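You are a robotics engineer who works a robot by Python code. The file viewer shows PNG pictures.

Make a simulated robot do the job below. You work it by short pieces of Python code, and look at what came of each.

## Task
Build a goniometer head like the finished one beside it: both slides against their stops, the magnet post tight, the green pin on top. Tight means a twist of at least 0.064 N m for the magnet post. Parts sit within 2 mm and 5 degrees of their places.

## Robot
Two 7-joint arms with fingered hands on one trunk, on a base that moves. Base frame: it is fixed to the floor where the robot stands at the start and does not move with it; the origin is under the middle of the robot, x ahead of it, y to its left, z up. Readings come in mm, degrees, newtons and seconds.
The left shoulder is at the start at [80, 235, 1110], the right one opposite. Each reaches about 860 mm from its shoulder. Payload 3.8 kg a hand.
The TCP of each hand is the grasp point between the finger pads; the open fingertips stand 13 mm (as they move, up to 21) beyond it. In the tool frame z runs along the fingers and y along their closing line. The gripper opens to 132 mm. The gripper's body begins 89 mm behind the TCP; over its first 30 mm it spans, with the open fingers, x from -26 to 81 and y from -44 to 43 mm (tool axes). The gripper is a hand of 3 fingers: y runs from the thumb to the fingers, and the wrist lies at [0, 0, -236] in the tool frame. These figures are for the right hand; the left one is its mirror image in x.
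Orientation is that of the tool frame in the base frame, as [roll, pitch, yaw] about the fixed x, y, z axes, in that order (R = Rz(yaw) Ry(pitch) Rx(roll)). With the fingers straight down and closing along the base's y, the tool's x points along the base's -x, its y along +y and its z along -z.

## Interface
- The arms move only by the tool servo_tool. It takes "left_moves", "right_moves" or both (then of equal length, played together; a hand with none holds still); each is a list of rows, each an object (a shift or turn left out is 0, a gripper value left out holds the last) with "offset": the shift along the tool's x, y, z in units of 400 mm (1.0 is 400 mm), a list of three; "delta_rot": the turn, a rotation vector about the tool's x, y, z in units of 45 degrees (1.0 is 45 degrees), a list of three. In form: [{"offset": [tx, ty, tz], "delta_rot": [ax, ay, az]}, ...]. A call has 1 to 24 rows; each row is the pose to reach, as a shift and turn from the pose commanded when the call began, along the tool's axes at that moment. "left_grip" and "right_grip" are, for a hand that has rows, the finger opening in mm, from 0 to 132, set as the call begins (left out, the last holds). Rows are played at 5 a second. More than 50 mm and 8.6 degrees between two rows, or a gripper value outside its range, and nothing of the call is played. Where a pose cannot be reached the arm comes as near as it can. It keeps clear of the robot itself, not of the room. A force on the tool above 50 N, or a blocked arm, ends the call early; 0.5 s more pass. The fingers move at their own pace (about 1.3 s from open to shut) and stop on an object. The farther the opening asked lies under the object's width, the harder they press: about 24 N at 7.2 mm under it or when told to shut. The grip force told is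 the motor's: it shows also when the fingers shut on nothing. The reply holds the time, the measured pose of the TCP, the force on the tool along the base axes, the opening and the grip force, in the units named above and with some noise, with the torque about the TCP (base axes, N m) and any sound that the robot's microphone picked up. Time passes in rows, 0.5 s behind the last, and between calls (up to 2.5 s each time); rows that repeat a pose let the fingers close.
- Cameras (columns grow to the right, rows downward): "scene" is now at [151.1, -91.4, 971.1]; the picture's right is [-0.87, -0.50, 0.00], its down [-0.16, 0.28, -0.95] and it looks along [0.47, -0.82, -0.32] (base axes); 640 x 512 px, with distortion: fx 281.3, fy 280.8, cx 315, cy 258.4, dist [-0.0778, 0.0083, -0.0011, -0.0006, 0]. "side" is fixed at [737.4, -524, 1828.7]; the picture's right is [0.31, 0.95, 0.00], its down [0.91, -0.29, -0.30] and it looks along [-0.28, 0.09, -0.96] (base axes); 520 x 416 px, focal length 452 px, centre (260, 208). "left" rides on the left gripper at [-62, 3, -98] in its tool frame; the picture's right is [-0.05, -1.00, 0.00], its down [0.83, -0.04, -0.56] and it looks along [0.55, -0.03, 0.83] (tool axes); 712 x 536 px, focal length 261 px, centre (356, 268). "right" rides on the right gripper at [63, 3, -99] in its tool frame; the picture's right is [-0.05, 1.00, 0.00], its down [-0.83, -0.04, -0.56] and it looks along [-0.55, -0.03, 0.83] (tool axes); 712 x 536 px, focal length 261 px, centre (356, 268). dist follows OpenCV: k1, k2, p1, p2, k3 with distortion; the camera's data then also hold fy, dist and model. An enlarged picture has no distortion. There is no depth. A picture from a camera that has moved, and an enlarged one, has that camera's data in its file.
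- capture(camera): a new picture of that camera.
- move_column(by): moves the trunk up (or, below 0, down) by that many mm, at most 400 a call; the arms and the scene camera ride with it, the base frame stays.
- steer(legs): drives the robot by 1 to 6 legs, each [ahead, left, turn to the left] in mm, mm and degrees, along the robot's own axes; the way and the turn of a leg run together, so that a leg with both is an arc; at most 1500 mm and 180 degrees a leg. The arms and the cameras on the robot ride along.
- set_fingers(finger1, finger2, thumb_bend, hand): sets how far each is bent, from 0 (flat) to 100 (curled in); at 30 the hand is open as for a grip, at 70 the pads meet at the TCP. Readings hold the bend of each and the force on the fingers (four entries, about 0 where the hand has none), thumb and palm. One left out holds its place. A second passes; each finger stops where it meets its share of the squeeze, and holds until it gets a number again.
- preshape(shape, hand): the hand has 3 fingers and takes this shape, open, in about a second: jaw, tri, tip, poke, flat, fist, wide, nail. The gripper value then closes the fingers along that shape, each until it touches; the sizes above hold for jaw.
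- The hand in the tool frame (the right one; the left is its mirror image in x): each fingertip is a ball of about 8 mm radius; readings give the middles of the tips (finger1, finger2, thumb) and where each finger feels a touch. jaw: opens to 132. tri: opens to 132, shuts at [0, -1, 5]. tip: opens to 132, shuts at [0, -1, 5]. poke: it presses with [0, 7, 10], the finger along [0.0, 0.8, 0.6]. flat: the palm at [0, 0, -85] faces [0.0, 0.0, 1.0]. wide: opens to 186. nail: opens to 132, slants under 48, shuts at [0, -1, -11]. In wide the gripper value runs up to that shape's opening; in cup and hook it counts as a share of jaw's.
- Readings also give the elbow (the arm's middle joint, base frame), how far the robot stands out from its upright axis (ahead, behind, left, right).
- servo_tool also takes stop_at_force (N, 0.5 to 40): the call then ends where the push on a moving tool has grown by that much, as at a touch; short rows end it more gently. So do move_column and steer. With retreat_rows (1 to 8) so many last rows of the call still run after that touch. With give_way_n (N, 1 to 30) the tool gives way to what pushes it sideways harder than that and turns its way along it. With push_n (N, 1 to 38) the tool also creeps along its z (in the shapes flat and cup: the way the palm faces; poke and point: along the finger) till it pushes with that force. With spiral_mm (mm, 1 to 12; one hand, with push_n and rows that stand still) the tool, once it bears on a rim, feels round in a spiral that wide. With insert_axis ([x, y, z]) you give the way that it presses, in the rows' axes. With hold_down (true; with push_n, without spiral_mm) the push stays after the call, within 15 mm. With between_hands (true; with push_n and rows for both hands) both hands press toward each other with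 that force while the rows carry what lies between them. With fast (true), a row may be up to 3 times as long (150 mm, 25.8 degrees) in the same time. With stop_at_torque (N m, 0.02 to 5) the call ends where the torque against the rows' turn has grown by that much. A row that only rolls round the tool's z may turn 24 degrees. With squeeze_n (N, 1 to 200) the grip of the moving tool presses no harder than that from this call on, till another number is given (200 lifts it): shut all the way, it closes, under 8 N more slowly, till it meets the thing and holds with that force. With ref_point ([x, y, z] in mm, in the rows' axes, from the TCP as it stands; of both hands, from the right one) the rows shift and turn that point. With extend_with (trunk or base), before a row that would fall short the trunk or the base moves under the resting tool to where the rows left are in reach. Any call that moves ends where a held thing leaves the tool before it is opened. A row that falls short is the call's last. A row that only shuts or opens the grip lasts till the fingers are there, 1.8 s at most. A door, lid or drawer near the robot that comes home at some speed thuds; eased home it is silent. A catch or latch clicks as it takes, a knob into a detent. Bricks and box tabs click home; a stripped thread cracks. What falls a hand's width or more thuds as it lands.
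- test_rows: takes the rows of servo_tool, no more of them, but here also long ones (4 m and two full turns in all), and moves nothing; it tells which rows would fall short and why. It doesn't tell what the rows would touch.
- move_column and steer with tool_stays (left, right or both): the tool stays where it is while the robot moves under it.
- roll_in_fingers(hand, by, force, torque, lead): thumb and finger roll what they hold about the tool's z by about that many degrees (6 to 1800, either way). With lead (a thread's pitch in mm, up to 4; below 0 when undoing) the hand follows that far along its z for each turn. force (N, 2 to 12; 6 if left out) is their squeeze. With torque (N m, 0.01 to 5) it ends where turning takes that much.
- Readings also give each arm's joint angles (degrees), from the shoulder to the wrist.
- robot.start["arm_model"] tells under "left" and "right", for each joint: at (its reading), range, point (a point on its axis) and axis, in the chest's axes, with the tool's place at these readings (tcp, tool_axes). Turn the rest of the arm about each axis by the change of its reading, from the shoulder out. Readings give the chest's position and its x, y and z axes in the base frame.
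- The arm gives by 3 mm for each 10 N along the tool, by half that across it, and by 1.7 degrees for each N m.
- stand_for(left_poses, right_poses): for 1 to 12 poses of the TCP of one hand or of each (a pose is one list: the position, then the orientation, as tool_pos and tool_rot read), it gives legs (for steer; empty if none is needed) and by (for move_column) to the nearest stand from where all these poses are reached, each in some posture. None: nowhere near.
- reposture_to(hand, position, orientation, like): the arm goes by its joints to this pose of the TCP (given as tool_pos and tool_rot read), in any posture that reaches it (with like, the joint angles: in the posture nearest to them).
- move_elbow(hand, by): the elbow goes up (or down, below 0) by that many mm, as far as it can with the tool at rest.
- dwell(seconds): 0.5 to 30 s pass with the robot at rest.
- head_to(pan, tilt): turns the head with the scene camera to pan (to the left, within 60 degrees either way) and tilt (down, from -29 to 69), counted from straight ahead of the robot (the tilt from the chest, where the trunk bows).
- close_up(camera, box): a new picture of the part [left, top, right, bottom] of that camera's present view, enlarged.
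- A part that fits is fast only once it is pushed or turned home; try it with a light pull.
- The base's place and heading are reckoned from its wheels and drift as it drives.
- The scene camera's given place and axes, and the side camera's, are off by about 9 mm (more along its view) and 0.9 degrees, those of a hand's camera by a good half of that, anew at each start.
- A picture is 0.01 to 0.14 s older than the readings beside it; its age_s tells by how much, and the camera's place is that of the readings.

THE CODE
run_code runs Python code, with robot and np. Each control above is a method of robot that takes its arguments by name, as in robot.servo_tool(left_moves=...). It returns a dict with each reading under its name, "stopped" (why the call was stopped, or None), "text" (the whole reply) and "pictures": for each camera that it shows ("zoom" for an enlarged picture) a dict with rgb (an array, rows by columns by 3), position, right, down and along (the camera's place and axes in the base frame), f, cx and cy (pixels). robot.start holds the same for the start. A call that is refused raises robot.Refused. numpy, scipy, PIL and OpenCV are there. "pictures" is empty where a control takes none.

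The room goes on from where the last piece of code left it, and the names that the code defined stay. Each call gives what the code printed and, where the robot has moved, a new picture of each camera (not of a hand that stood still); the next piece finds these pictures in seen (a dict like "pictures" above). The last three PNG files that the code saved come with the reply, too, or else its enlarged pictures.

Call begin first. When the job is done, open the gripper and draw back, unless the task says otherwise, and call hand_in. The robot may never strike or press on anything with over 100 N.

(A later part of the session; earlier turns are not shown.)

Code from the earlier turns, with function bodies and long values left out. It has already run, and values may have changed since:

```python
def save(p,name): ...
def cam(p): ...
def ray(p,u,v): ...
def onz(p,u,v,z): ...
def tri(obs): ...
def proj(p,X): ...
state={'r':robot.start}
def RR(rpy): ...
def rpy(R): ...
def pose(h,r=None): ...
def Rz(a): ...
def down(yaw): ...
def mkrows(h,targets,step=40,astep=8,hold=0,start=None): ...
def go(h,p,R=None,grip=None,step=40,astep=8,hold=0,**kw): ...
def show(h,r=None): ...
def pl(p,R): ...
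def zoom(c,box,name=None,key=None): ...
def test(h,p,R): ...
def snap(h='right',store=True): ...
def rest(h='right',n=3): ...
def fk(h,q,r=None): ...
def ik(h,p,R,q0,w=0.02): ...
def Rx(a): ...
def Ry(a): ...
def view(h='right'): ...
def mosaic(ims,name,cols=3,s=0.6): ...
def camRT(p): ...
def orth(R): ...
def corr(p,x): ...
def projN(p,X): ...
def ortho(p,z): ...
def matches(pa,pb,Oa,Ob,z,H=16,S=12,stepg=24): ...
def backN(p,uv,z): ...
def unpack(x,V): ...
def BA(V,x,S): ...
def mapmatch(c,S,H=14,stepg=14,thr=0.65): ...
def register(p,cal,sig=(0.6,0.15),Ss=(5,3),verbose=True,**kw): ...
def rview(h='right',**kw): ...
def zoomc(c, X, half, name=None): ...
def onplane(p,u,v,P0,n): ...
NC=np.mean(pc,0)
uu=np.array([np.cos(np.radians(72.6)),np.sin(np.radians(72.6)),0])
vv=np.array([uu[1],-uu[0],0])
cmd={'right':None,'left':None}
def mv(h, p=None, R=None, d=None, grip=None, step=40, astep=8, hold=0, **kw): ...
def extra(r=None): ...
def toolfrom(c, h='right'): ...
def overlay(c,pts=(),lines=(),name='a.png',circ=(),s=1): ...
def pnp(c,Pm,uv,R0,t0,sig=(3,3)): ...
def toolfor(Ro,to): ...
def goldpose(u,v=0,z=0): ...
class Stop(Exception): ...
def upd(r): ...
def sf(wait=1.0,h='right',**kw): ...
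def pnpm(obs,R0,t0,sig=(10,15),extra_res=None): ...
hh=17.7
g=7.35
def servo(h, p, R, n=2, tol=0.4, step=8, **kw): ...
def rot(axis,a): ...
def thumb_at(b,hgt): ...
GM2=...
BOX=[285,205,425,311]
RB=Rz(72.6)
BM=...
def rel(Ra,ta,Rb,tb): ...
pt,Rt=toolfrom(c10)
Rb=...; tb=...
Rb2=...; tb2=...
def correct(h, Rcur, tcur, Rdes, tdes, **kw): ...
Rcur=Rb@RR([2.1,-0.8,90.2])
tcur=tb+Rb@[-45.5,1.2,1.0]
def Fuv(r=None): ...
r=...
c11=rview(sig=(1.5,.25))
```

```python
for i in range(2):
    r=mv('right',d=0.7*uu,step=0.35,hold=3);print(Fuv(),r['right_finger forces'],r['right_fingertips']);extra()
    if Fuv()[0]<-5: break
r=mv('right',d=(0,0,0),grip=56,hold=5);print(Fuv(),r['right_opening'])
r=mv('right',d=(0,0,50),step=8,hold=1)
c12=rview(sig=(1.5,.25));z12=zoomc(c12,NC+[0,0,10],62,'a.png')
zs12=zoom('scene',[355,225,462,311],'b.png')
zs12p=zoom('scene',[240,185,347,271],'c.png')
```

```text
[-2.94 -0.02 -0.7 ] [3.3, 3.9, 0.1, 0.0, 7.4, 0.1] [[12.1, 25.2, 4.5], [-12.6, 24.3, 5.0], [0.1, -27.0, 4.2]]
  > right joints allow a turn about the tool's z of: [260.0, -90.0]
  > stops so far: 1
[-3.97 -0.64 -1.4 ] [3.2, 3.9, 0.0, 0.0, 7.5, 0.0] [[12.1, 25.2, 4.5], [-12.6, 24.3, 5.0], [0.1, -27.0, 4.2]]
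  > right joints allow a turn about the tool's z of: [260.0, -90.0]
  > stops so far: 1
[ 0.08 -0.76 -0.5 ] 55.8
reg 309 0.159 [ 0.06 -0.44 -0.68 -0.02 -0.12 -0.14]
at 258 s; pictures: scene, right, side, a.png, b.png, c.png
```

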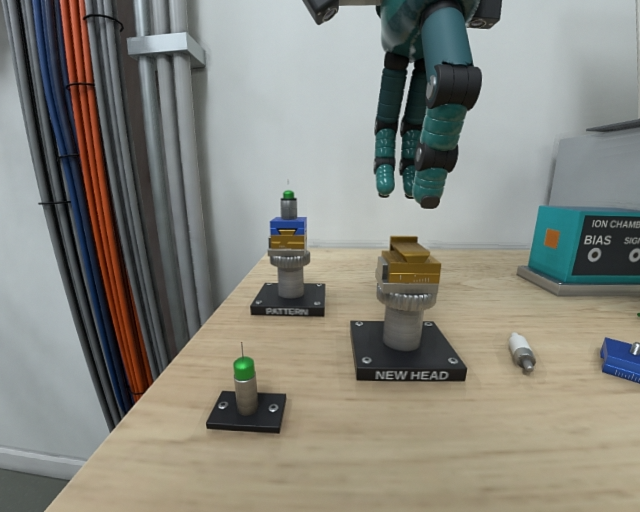

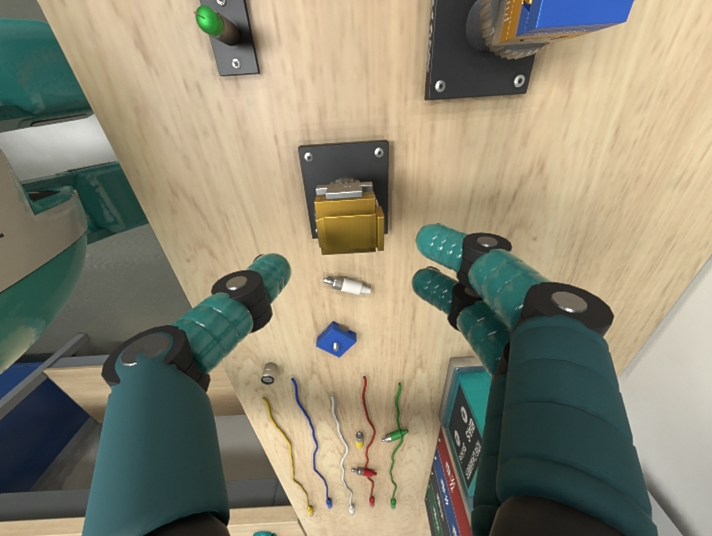

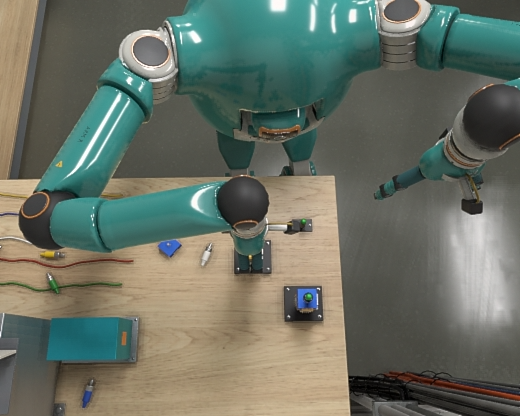

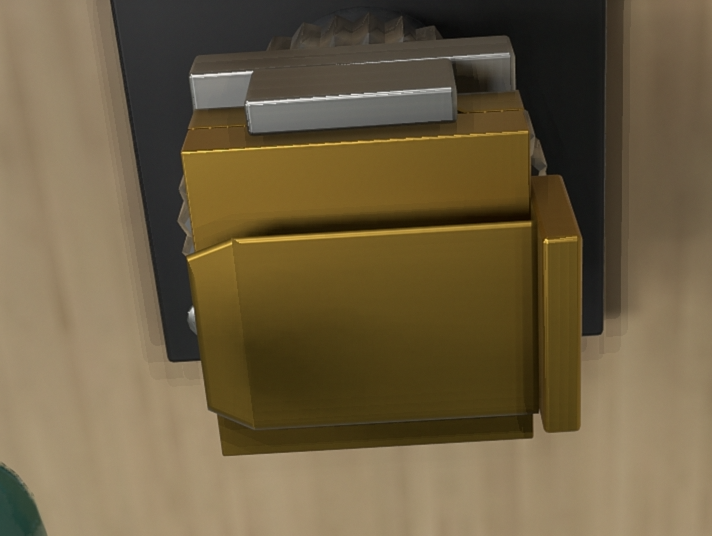

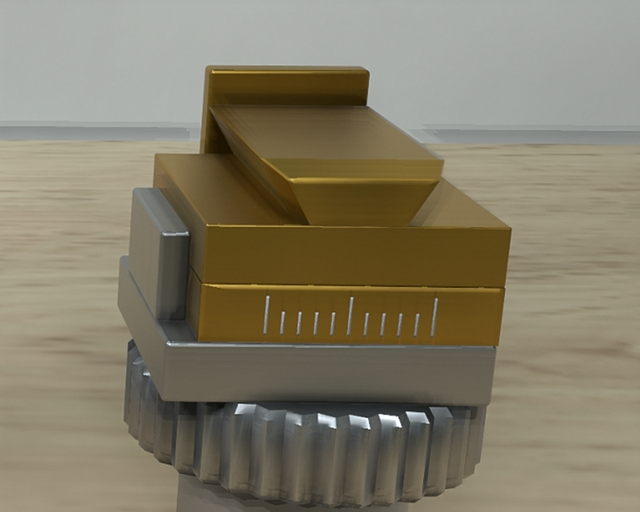

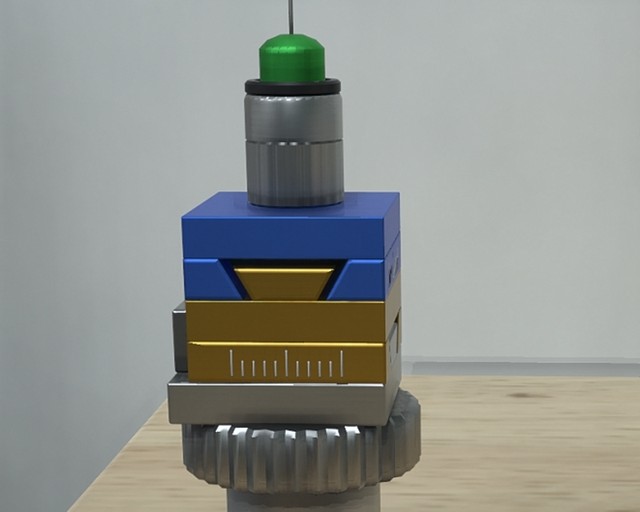

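```python
uv=[(182,152),(528,131),(222,456),(532,438),(194,110),(520,91),(233,240),(253,429),(188,257),(209,409),(580,237),(543,238),(579,431),(543,432)]
idx=[0,1,2,3,4,5,8,9,10,11,12,13,14,15]
Rg,tg=pnpm([(z12,[GM2[i] for i in idx],uv)],RB@Rz(90),NC-1.5*uu,sig=(1,0.5));print(rel(RB,NC,Rg,tg))
mv('right',(500,-580,985),down(230))
mv('right',(462,-645,925),down(211),hold=1);show('right')
c13=rview(sig=(1.5,.25));z13=zoomc(c13,(457,-642,862),62,'a.png')
mv('right',(462,-650,925),down(121),hold=1);show('right')
c14=rview(sig=(1.5,.25));z14=zoomc(c14,(457,-642,862),62,'b.png')
```

```text
pnp rms px 1.4 dx [ 0.8  -0.89  0.2  -0.05  0.26 -0.09]
(array([-2.11, -1.03,  0.2 ]), array([ 0.13, -0.24, 89.91]))
right pos [460.9, -642.5, 923.1] rot [-180.0, -0.4, 31.1] F [0.4, 0.3, 0.6] T [-0.01, -0.03, 0.02] open 55.9 gf 0.0 q [88.4, 95.5, -56.0, 136.8, -78.5, 86.2, -66.1]
reg 112 0.164 [-1.05 -1.58 -1.47  0.01 -0.07 -0.23]
right pos [460.6, -649.5, 923.8] rot [-179.9, 0.3, -59.3] F [0.6, -0.7, 0.2] T [0.02, 0.01, -0.01] open 55.9 gf 0.1 q [92.3, 97.4, -59.2, 136.4, -77.1, 85.6, 22.4]
reg 268 0.076 [-1.49  0.91  0.02  0.01  0.06 -0.11]
at 264 s; pictures: scene, right, side, a.png, b.png
```

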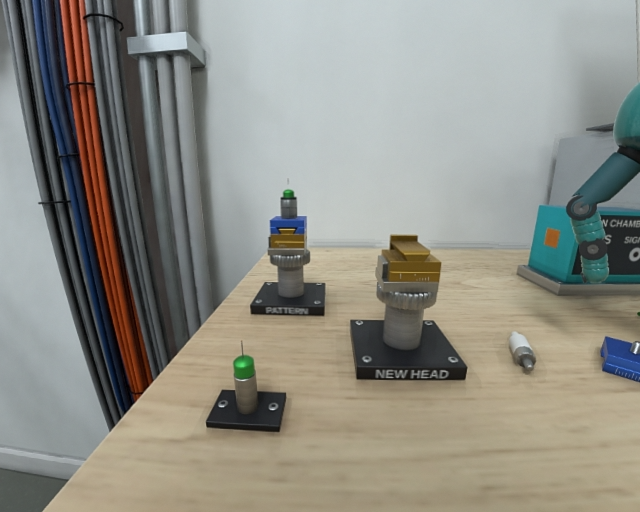

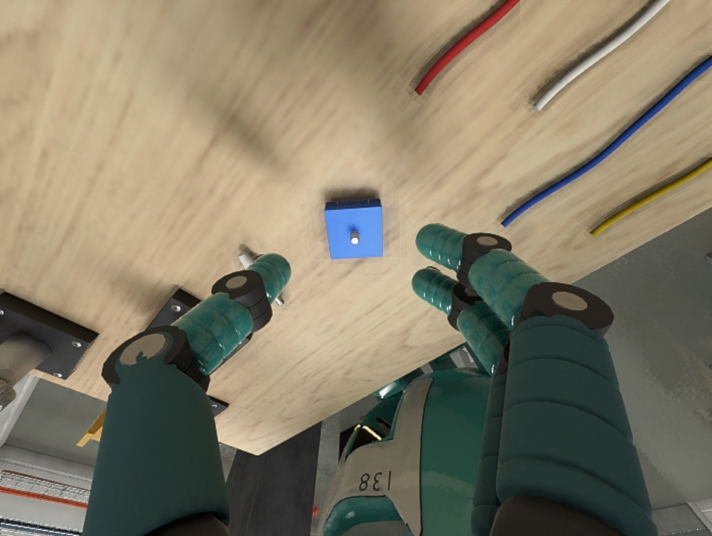

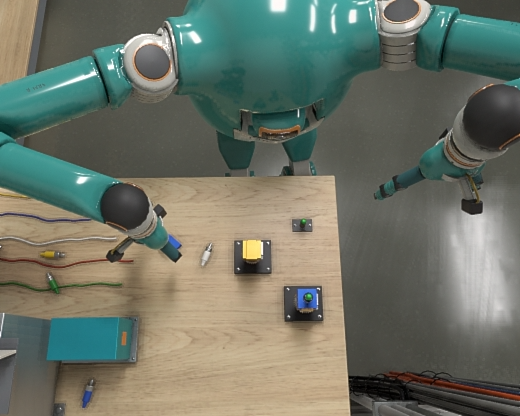

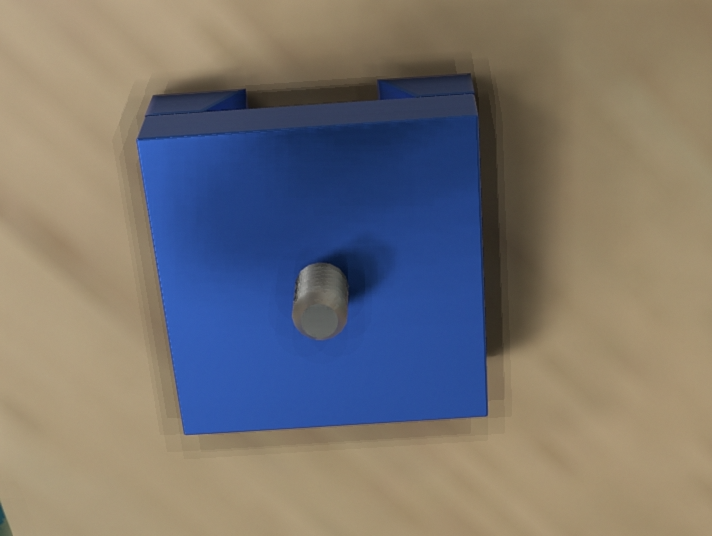

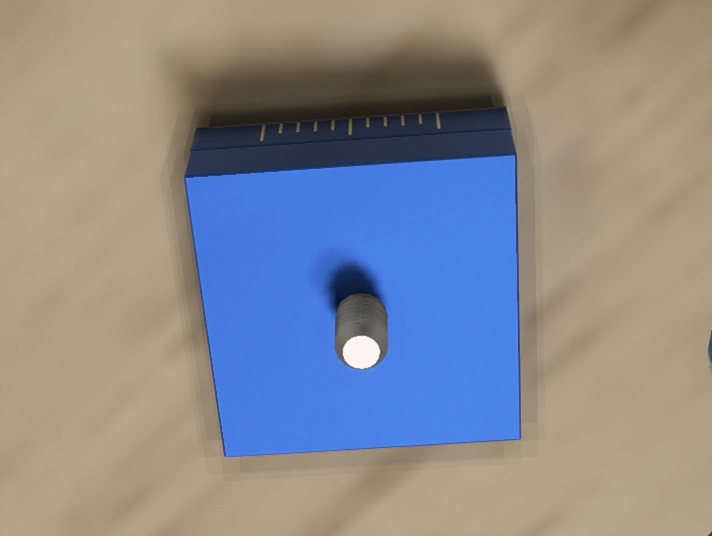

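```python
BLM=[(hh,-hh,15.2),(-hh,-hh,15.2),(hh,hh,15.2),(-hh,hh,15.2),(hh,-hh,.5),(-hh,-hh,.5),(g,-hh,.5),(-g,-hh,.5)]
o13=(z13,BLM,[(137,140),(477,115),(185,434),(487,415),(152,95),(470,74),(246,89),(379,80)])
o14=(z14,[(-hh,-hh,15.2),(-hh,hh,15.2),(hh,-hh,15.2),(hh,hh,15.2),(-hh,-hh,.5),(-hh,hh,.5)],[(185,178),(516,154),(225,457),(521,438),(196,128),(506,108)])
for ob in ([o13],[o14],[o13,o14]):
    Rl,tl=pnpm(ob,Rz(121),np.array([457,-642,851.]),sig=(10,3));print(tl,rpy(Rl))
st,e=tri([(z13,319,321),(z14,361,352)]);print('stud',Rl.T@(st-tl),e)
by=rpy(Rl)[2];Rl=Rz(by);tl[2]=851.0
Rp=down(by+90);gp=tl+[0,0,14.5]+Rl@[-0.3,0,0]
mv('right',gp+[0,0,45],Rp,hold=1,grip=52)
servo('right',gp+[0,0,35],Rp,n=1)
r=mv('right',d=(0,0,-33),step=8,hold=1,stop_at_force=4)
c=servo('right',gp,Rp,n=2,tol=0.6,stop_at_force=3)
mv('right',d=(0,0,0),grip=41,hold=4)
r=mv('right',d=(0,0,0),grip=31,hold=5);show('right');print(r['right_fingertips'],r['right_finger forces'])
c15=rview(sig=(1.5,.25));pt,Rt=toolfrom(c15)
for t in r['right_fingertips']: print(Rl.T@(pt+Rt@np.array(t)-tl))
z15=zoomc(c15,gp,80);overlay(z15,pts=[Rl@P+tl for P in BLM]+[st],name='a.png')
HR,Ht=Rt.T@Rl,Rt.T@(tl-pt)
r=mv('right',d=(0,0,7),hold=2);show('right');print(r['right_fingertips'],r['right_finger forces'])
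r=mv('right',R=down(162.6),astep=4,hold=1);print(r['right_fingertips'],r['right_finger forces'],r['right_wrist_force'])
zoom('right',BOX,'b.png');
```

```text
pnp rms px 0.84 dx [-1.76  2.94  0.3   0.22 -0.06  0.89]
[ 455.24 -639.06  851.3 ] [ -0.17  -0.15 121.89]
pnp rms px 0.59 dx [-2.22  2.74  0.65 -0.3  -0.45  0.94]
[ 454.78 -639.26  851.65] [ -0.23   0.49 121.94]
pnp rms px 1.98 dx [-1.98  2.99  0.15  0.21 -0.42  0.65]
[ 455.02 -639.01  851.15] [ -0.47   0.04 121.65]
stud [-0.01 -0.04 24.22] [0.21, 0.21]
err [  0.75  -2.99 -10.19] [-0.29  0.22 -0.05]
err [-0.49 -0.   -0.61] [ 0.15  0.16 -0.04]
err [-1.02  0.37 -2.34] [ 0.1   0.13 -0.  ]
err [ 0.1   0.16 -0.07] [ 0.01 -0.3   0.02]
right pos [454.5, -640.6, 865.2] rot [180.0, 0.3, 31.6] F [-0.1, -0.6, 1.4] T [0.03, 0.0, -0.01] open 31.5 gf 5.0 q [84.7, 93.4, -62.9, 138.6, -87.9, 80.4, -64.1]
[[12.1, 23.6, 5.3], [-12.4, 23.8, 4.8], [-0.5, -25.4, 4.3]] [3.1, 3.4, 0.0, 0.1, 7.0, 0.0]
reg 63 0.207 [-1.05 -1.04 -1.94 -0.06 -0.11 -0.15]
[-24.06 -12.05   9.1 ]
[-24.27  12.45   9.72]
[24.93  0.56 10.36]
right pos [453.7, -642.3, 871.0] rot [-179.9, 0.3, 31.6] F [-0.4, -1.0, -0.8] T [0.02, -0.05, 0.0] open 32.1 gf 5.3 q [85.3, 93.8, -62.2, 138.6, -86.6, 81.1, -64.4]
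[[12.0, 24.6, 5.2], [-11.7, 23.9, 5.4], [-0.5, -25.4, 4.3]] [3.0, 3.1, 0.0, 0.0, 6.0, 0.0]
[[12.0, 24.6, 5.2], [-11.7, 23.9, 5.4], [-0.5, -25.4, 4.3]] [2.5, 2.6, 0.0, 0.0, 5.2, 0.1] [-0.2, 0.0, -1.6]
at 280 s; pictures: scene, right, side, a.png, b.png
```

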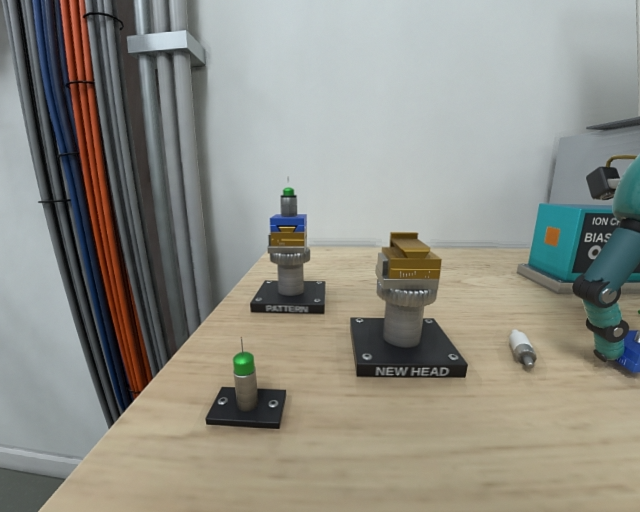

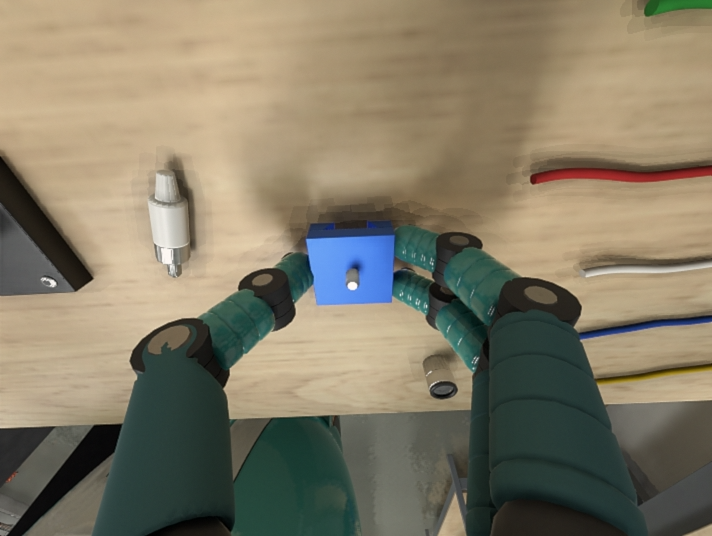

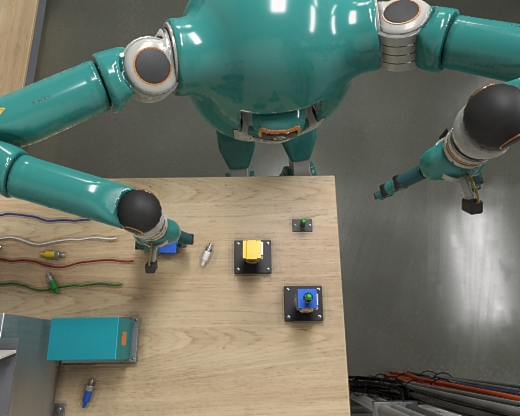

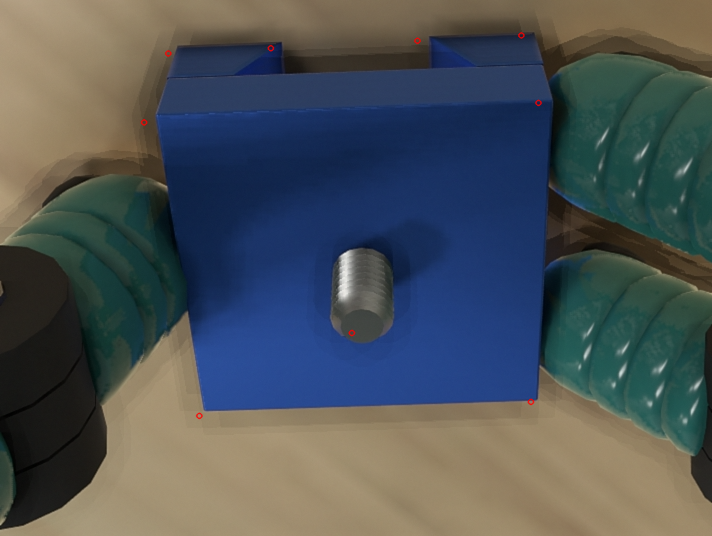

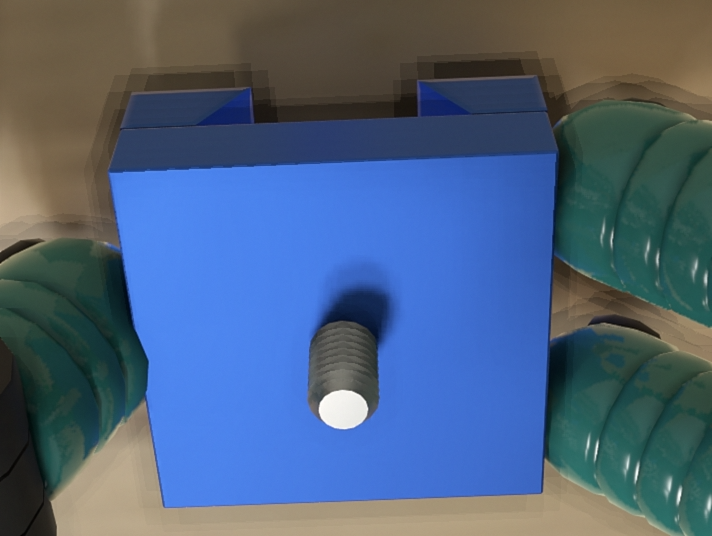

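```python
c16=rview(sig=(1.5,.25));z16=zoomc(c16,toolfrom(c16)[0]+[0,0,-3],72);pt,Rt=toolfrom(c16)
zb=zoom('right',BOX);zb=dict(zb)
for k in('position','right','down','along'): zb[k]=c16[k]
uv=[(110,172),(557,153),(164,507),(543,492),(130,93),(539,76),(251,87),(419,81),(343,409)]
Rl,tl=pnpm([(zb,BLM+[(0,0,24.2)],uv)],Rt@HR,pt+Rt@Ht,sig=(0.8,1.5))
HR,Ht=Rt.T@Rl,Rt.T@(tl-pt);print(Ht,rpy(HR))
GT=NC-1.9*uu+0.5*vv+[0,0,15.1]
def bluepose(v,u=0,z=0): return Rz(72.6),GT+v*vv+u*uu+np.array([0,0,z])
p,R=toolfor(*bluepose(-45,0,1.2));print(p,rpy(R))
r=mv('right',cmd['right'][0]-25*vv+[0,0,30],step=8);print(r['right_finger forces'])
r=mv('right',p-8*vv-110*uu+[0,0,3],R,step=8,hold=1);print(r['right_finger forces'],r['right_fingertips'])
r=mv('right',p-8*vv+[0,0,1],R,step=8,hold=1);print(r['right_finger forces'],r['right_fingertips'])
c=servo('right',p,R,n=2,tol=0.5,step=3,stop_at_force=3);show('right')
c17=c;z17=zoomc(c,GT-28*vv+[0,0,5],125,'a.png')
zs17=zoom('scene',[350,200,490,312],'b.png')
```

```text
reg 66 0.082 [-1.45  0.38 -0.99 -0.09  0.13 -0.13]
pnp rms px 1.3 dx [ 0.14 -1.02  0.    0.22 -0.28 -0.7 ]
[ 0.54  0.5  14.55] [179.51   0.07 -89.28]
[ 490.32 -460.91  951.77] [179.94   0.49 -16.68]
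[2.5, 2.4, 0.0, 0.0, 5.1, 0.0]
[2.5, 2.5, 0.0, 0.0, 5.1, 0.0] [[12.0, 24.6, 5.2], [-11.7, 23.9, 5.4], [-0.5, -25.4, 4.3]]
[2.4, 2.5, 0.0, 0.0, 5.0, 0.0] [[12.0, 24.6, 5.2], [-11.7, 23.9, 5.4], [-0.5, -25.4, 4.3]]
err [ 8.46 -3.62 -1.52] [-0.03  0.03 -0.03]
err [-0.26 -0.32  0.23] [-0.01 -0.03 -0.03]
right pos [490.9, -461.7, 950.5] rot [179.9, 0.4, -16.7] F [1.3, -0.6, -0.8] T [-0.01, 0.01, 0.05] open 32.6 gf 5.4 q [108.8, 57.1, -61.5, 128.8, -77.1, 96.2, 14.4]
at 290 s; pictures: scene, right, side, a.png, b.png
```

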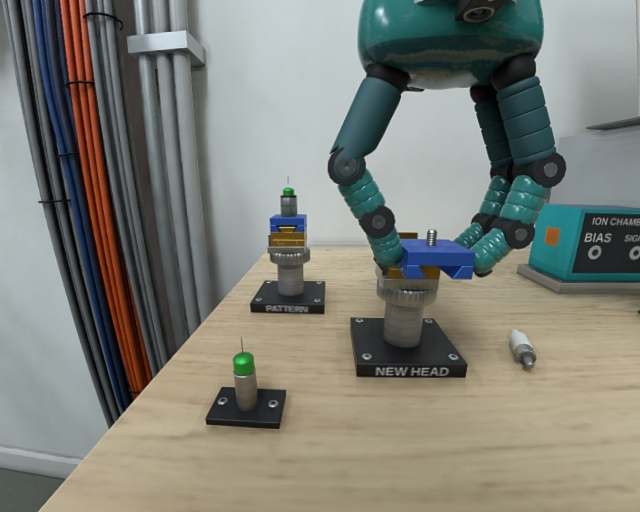

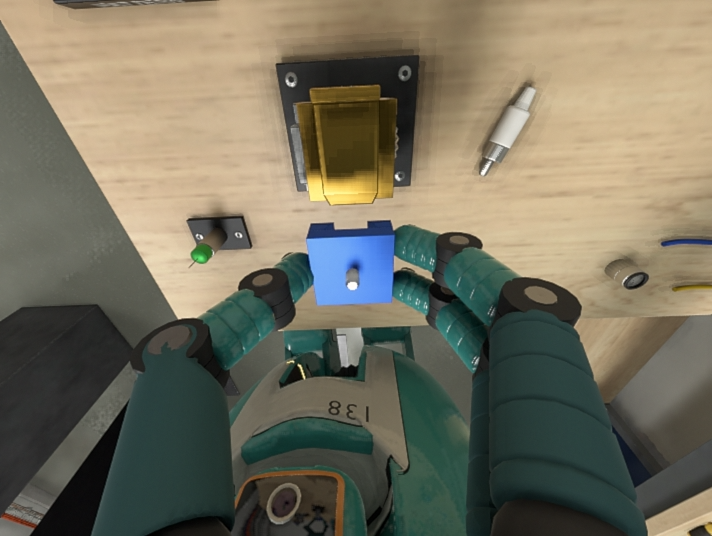

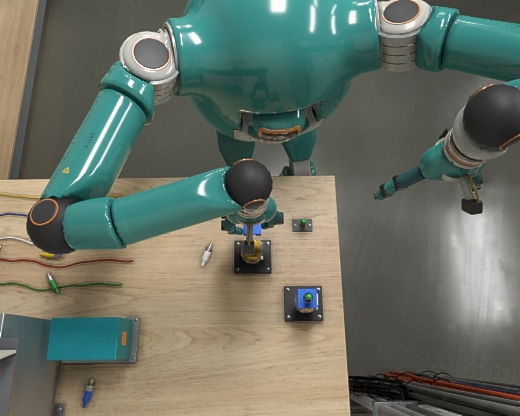

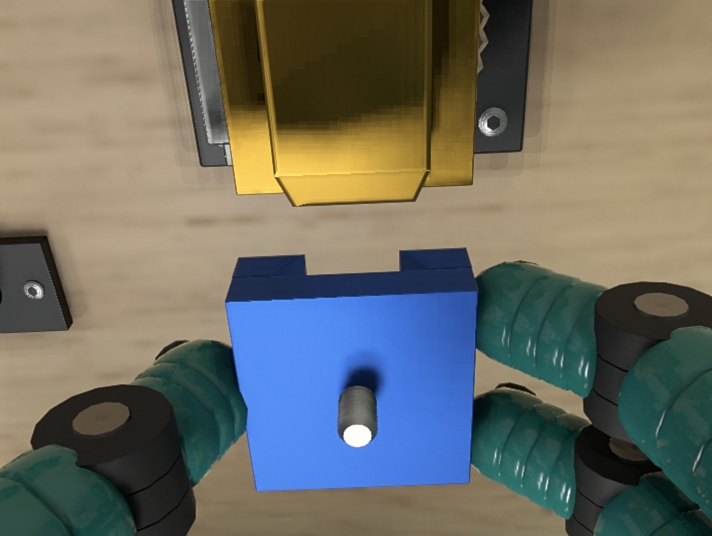

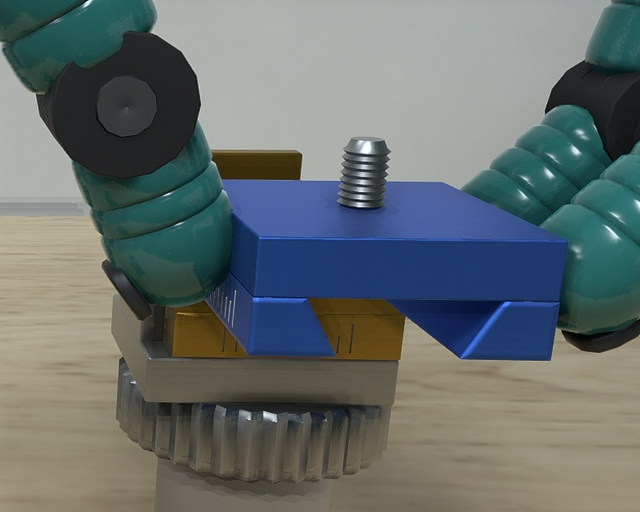

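```python
pt,Rt=toolfrom(c17)
Rl,tl=pnpm([(z17,BLM+[(0,0,24.2)],[(225,302),(477,291),(257,491),(470,483),(238,258),(466,248),(305,255),(400,251),(357,435)])],Rt@HR,pt+Rt@Ht,sig=(0.5,1))
Rg,tg=pnpm([(z17,[(hh,-hh,15.2),(hh,hh,15.2),(12.8,-10.85,22),(12.8,10.85,22),(17.7,-8.8,21),(17.7,8.8,21)],[(236,194),(473,184),(276,177),(429,171),(295,206),(415,201)])],Rz(162.6),GT-[0,0,15.1],sig=(0.4,0.3))
print('hand',rel(Rg,tg,Rl,tl))
base_in_g=lambda k:Rz(-90)@(np.array(BM[k])-[-1.7,0,0])
Rg2,tg2=pnpm([(zs17,[base_in_g('pon'),base_in_g('psn'),base_in_g('psf'),(hh,-hh,.5),(hh,hh,.5),(-18.1,10.6,27.2)],[(397,361),(146,358),(112,295),(172,357),(402,360),(302,153)])],(Rb2@Rb.T)@Rg,tg+(tb2-tb),sig=(3,0.3))
Rl2,tl2=pnpm([(zs17,[(hh,hh,15.2),(-hh,hh,15.2),(-hh,-hh,15.2),(hh,hh,.5),(-hh,hh,.5),(g,hh,.5),(-g,hh,.5),(0,0,24.2)],[(258,238),(567,241),(443,182),(247,355),(551,360),(334,356),(462,359),(367,139)])],Rg2@Rg.T@Rl,tg2+Rg2@Rg.T@(tl-tg),sig=(0.7,1))
print('scene',rel(Rg2,tg2,Rl2,tl2))
```

```text
pnp rms px 0.49 dx [-0.05  0.02 -0.02 -0.05  0.26  0.19]
pnp rms px 1.14 dx [-0.04 -0.39 -0.12  0.02 -0.09  0.01]
hand (array([44.96, -0.8 , 16.23]), array([  0.35,   0.17, -89.79]))
pnp rms px 1.58 dx [-1.36  1.39  0.72  0.12  0.03 -0.05]
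pnp rms px 0.8 dx [ 0.32 -0.19 -0.59  0.12  0.03 -0.45]
scene (array([44.6 , -0.72, 15.64]), array([  0.42,   0.07, -90.23]))
at 290 s; pictures: none, as the robot has not moved
```

```python
r=mv('right',d=6*vv-0.8*uu+[0,0,0.2],step=2,hold=2,stop_at_force=2.5);print(Fuv())
c=rview(sig=(1.5,.25));pt,Rt=toolfrom(c);e=rel(Rg,tg,Rt@HR,pt+Rt@Ht);print(e)
zoomc(c,GT-22*vv+[0,0,5],85,'a.png')
if abs(e[0][1])<0.7 and 15.7<e[0][2]<16.9:
    r=mv('right',d=8*vv,step=1,hold=2,stop_at_force=2.5);print(Fuv(),r['right_finger forces'])
    if not r['stopped']:
        r=mv('right',d=6*vv+[0,0,-0.6],step=1,hold=2,stop_at_force=3);print(Fuv(),r['right_finger forces'])
c=rview(sig=(1.5,.25));pt,Rt=toolfrom(c);e=rel(Rg,tg,Rt@HR,pt+Rt@Ht);print(e)
zoomc(c,GT-12*vv+[0,0,5],85,'b.png')
zoom('scene',[350,200,490,312],'c.png');
```

```text
[-0.08 -0.6  -0.7 ]
reg 81 0.109 [ 0.78  0.95 -0.44 -0.04  0.02 -0.17]
(array([38.91, -0.03, 16.95]), array([  0.1 ,   0.05, -89.99]))
reg 81 0.104 [ 0.83  0.97 -0.44 -0.03  0.01 -0.17]
(array([38.94, -0.08, 16.96]), array([  0.09,   0.05, -89.99]))
at 292 s; pictures: scene, right, side, a.png, b.png, c.png
```

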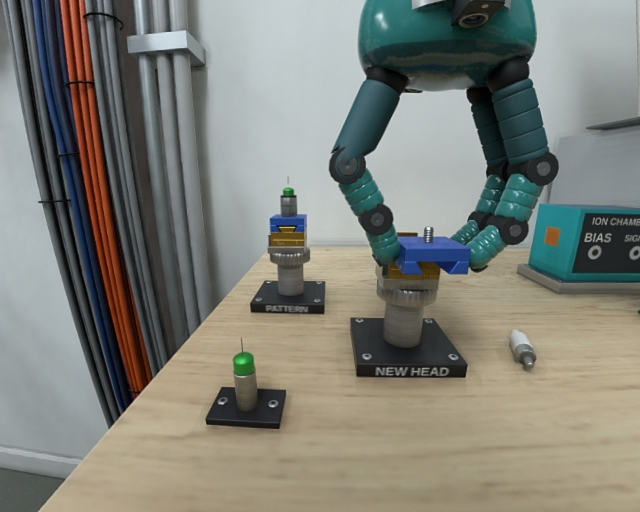

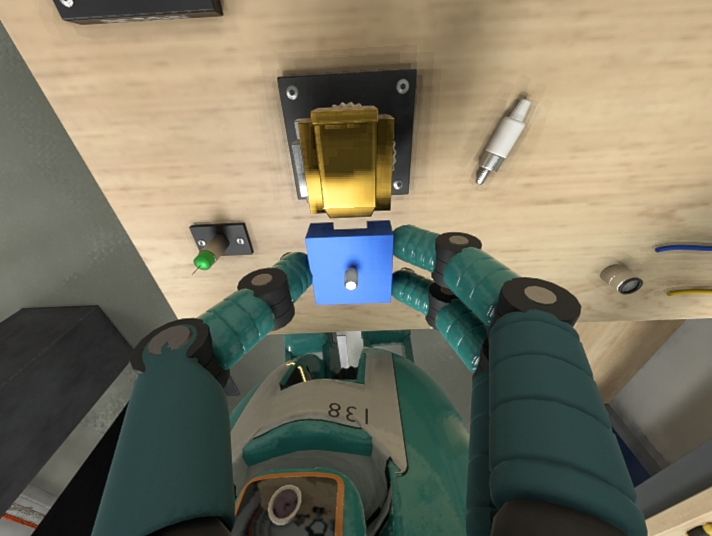

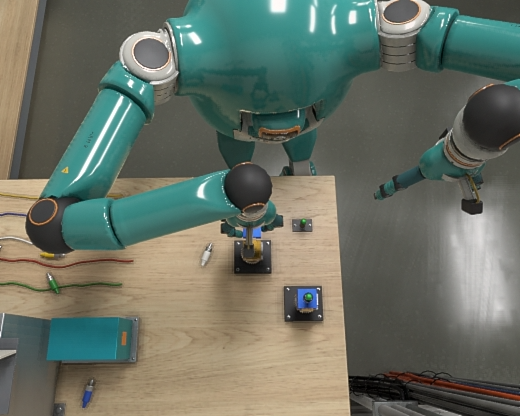

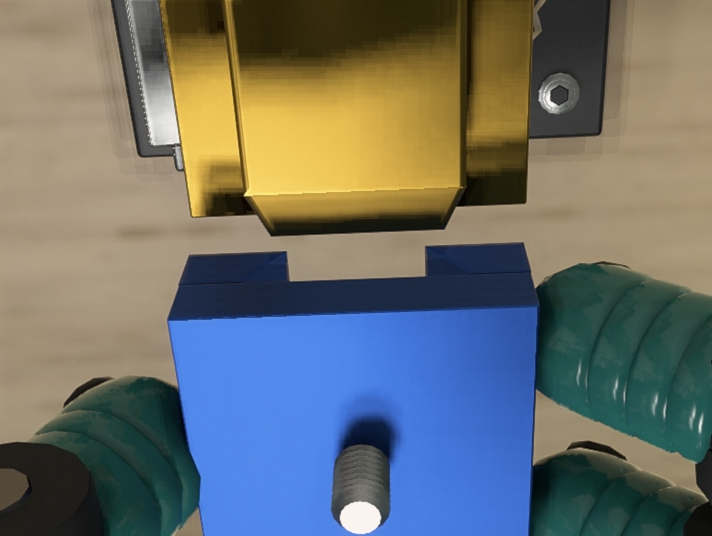

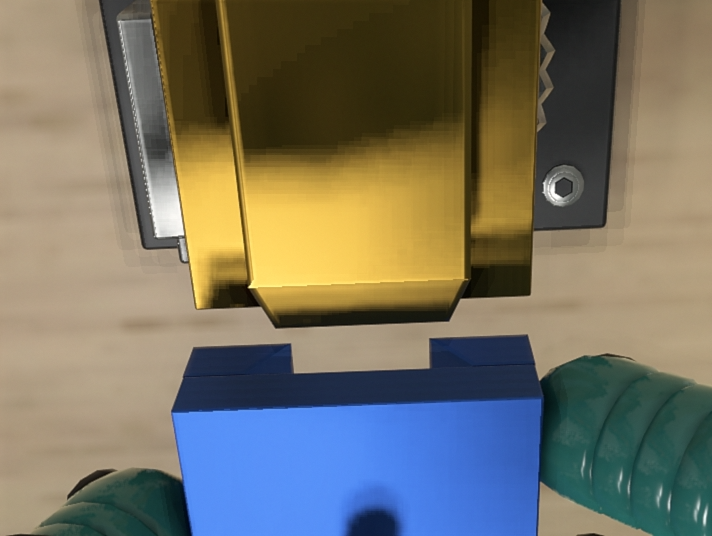

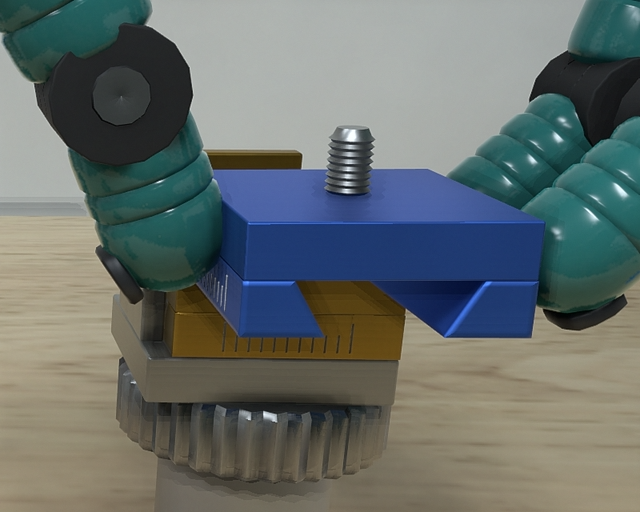

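```python
r=mv('right',d=2*vv+[0,0,-0.5],step=1,hold=1,stop_at_force=2.5);print(Fuv())
r=mv('right',d=4.5*vv,step=1,hold=2,stop_at_force=2.5);print(Fuv(),r['right_finger forces'])
if not r['stopped']:
    r=mv('right',d=7*vv+[0,0,-0.7],step=1,hold=2,stop_at_force=3);print(Fuv(),r['right_finger forces'])
c=rview(sig=(1.5,.25));pt,Rt=toolfrom(c);e=rel(Rg,tg,Rt@HR,pt+Rt@Ht);print(e)
zoomc(c,GT-12*vv+[0,0,5],85,'b.png')
zoom('scene',[350,200,490,312],'c.png');
```

```text
[ 0.22  0.35 -0.9 ]
[-0.72 -0.61 -0.1 ] [3.6, 3.6, 0.1, 0.0, 6.8, 0.0]
[ 0.32  0.01 -0.4 ] [2.8, 2.9, 0.1, 0.0, 5.8, 0.0]
reg 85 0.107 [-1.34  1.02 -1.13 -0.03  0.08 -0.13]
(array([25.66,  0.48, 17.01]), array([  0.07,   0.05, -89.98]))
at 298 s; pictures: scene, right, side, b.png, c.png
```

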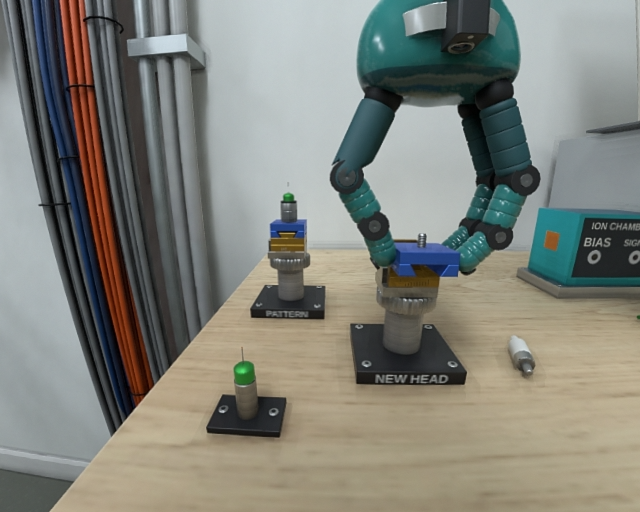

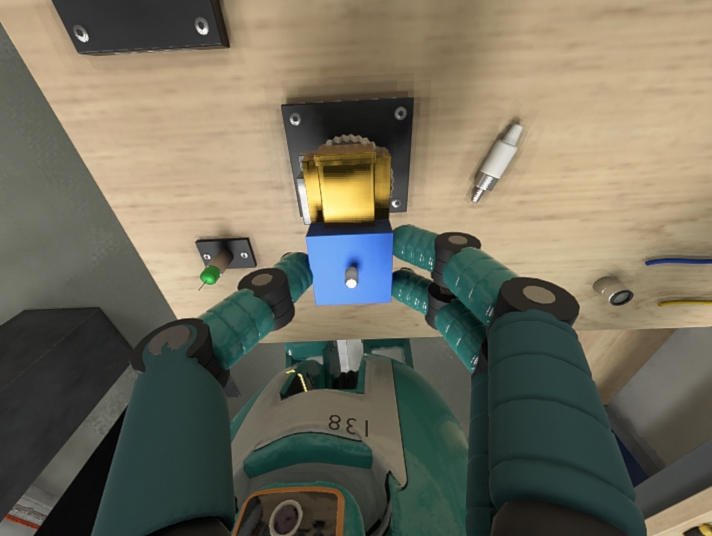

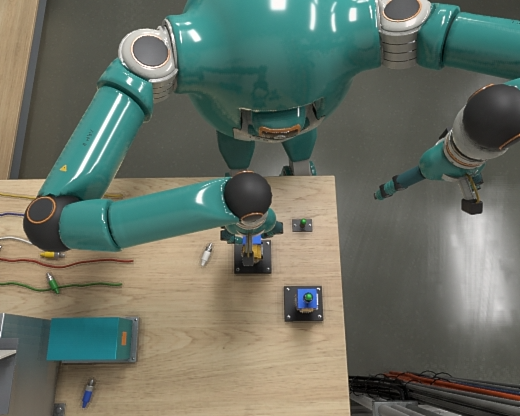

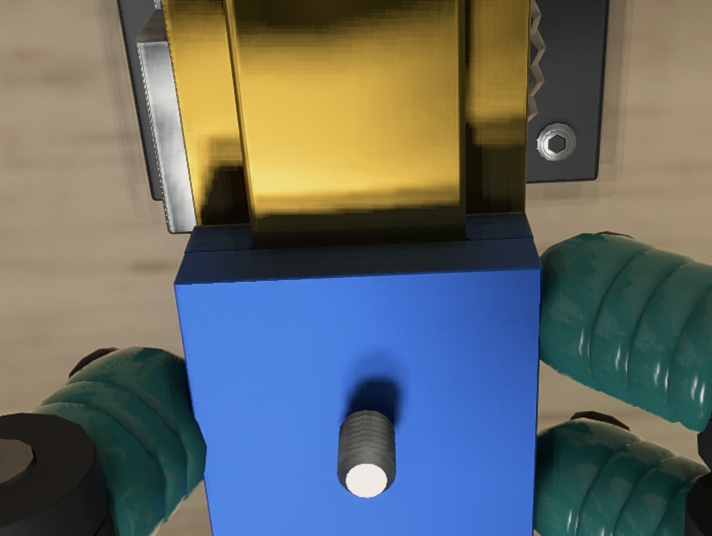

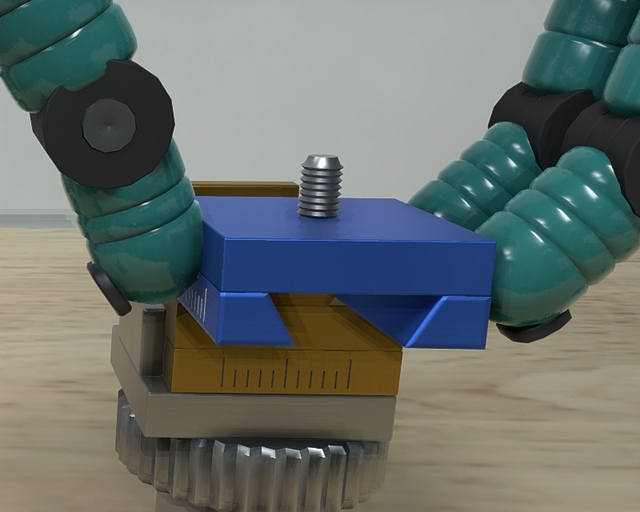

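```python
r=mv('right',d=11*vv+0.4*uu+[0,0,-0.7],step=1.5,hold=2,stop_at_force=4);print(Fuv(),r['right_finger forces'],r['right_finger_force'])
if not r['stopped']:
    r=mv('right',d=10*vv+0.2*uu,step=1.5,hold=2,stop_at_force=4);print(Fuv(),r['right_finger forces'],r['right_finger_force'])
if not r['stopped']:
    r=mv('right',d=7*vv,step=0.7,hold=2,stop_at_force=4);print(Fuv(),r['right_finger forces'],r['right_finger_force']);extra()
c=rview(sig=(1.5,.25));pt,Rt=toolfrom(c);e=rel(Rg,tg,Rt@HR,pt+Rt@Ht);print(e)
zoomc(c,GT+5*vv+[0,0,5],85,'b.png')
zoom('scene',[345,200,485,312],'c.png');
```

```text
[-0.39  0.44 -0.3 ] [2.2, 2.1, 0.0, 0.0, 3.8, 0.1] 4.8
[-1.17 -0.05  0.7 ] [2.0, 2.1, 0.0, 0.0, 3.9, 0.2] 5.0
[-1.38 -2.4   0.6 ] [2.1, 2.1, 0.0, 0.0, 3.1, 0.1] 2.4
  > right joints allow a turn about the tool's z of: [170.0, -170.0]
  > stops so far: 1
reg 133 0.096 [-1.31  0.76  1.02 -0.07  0.04 -0.04]
(array([-1.12, -0.66, 15.35]), array([  0.08,   0.09, -89.95]))
at 306 s; pictures: scene, right, side, b.png, c.png
```

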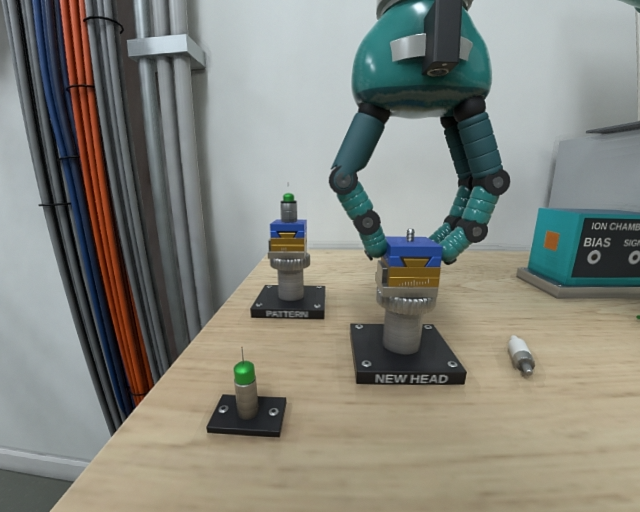

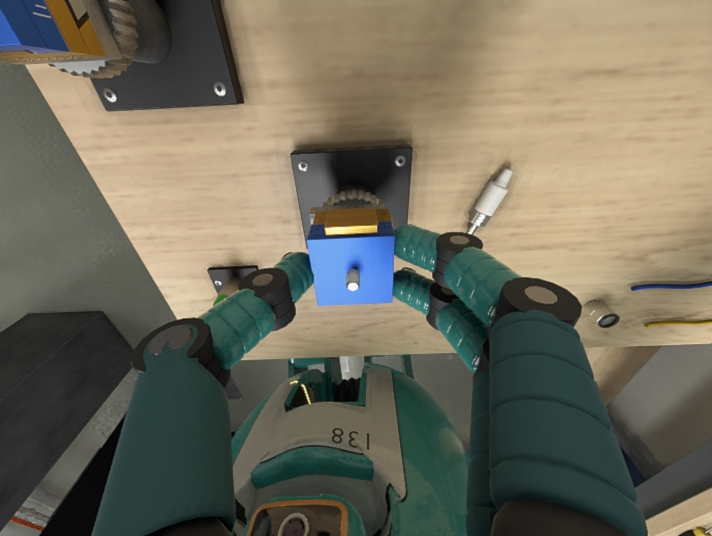

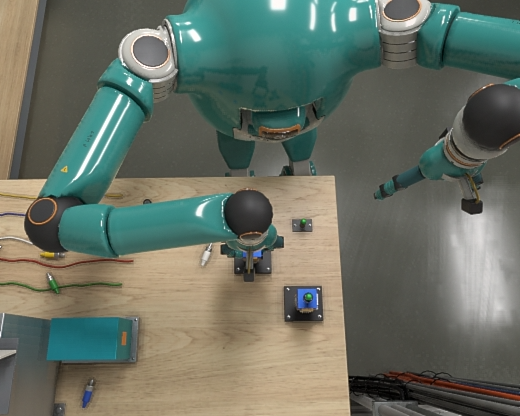

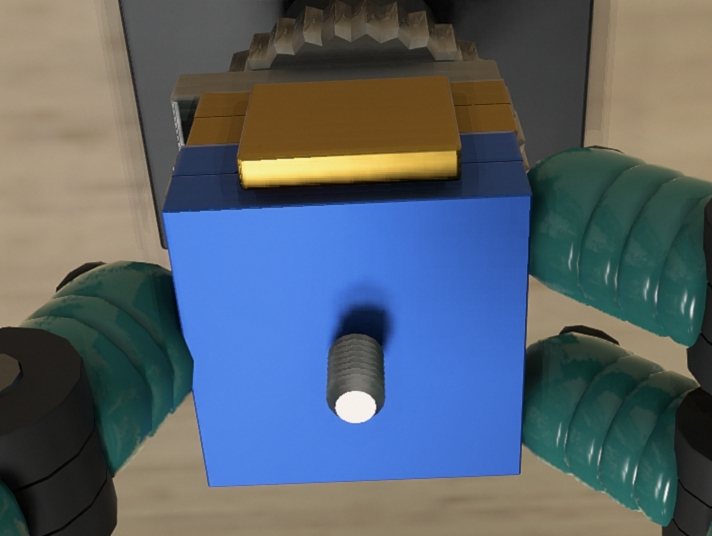

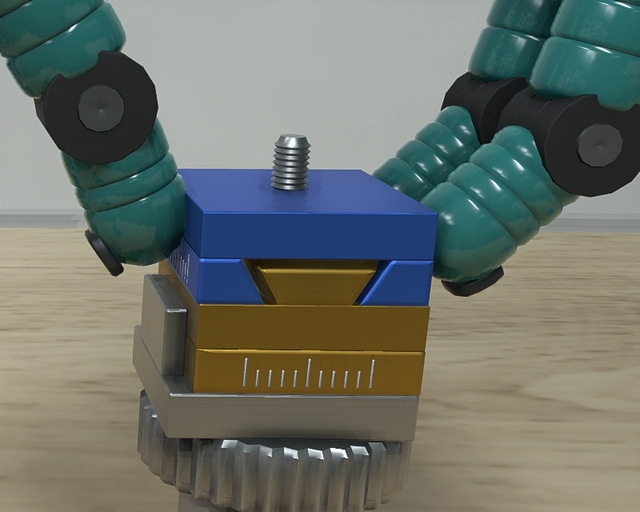

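```python
r=mv('right',d=0.9*vv,step=0.45,hold=3);print(Fuv(),r['right_finger forces']);extra()
r=mv('right',d=(0,0,0),grip=54,hold=5);print(Fuv(),r['right_opening'])
r=mv('right',d=(0,0,45),step=8,hold=1)
c18=rview(sig=(1.5,.25));z18=zoomc(c18,GT+[0,0,12],62,'a.png')
mv('right',(440,-600,990),down(150))
mv('right',(365,-662,925),down(150),hold=1);show('right');extra()
c19=rview(sig=(1.5,.25));z19=zoomc(c19,(351,-664,862),60,'b.png')
```

```text
[-0.52 -2.98  0.3 ] [2.3, 2.3, 0.0, 0.0, 3.6, 0.0]
  > right joints allow a turn about the tool's z of: [170.0, -170.0]
  > stops so far: 1
[0.54 0.04 0.6 ] 53.9
reg 184 0.072 [-2.4   0.11  0.13 -0.04  0.08 -0.06]
['right hand out of reach, approached as far as the arm can: row 2 (row 2: joint 4, 6 at its end (1 is at the shoulder); short by 28.0 mm and 0.0 degrees)']
right pos [406.4, -626.9, 960.5] rot [-179.7, 0.3, -30.4] F [-0.3, -0.5, 0.1] T [-0.03, 0.0, 0.0] open 54.2 gf 0.0 q [60.0, 77.4, -3.5, 143.7, -69.2, 114.8, 10.7]
  > right hand out of reach, approached as far as the arm can: row 2 (row 2: joint 4, 6 at its end (1 is at the shoulder); short by 28.0 mm and 0.0 degrees)
  > right joints allow a turn about the tool's z of: [160.0, -180.0]
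  > stops so far: 1
reg 151 0.083 [-2.07  0.19 -0.51 -0.11  0.1  -0.14]
at 316 s; pictures: scene, right, side, a.png, b.png
```

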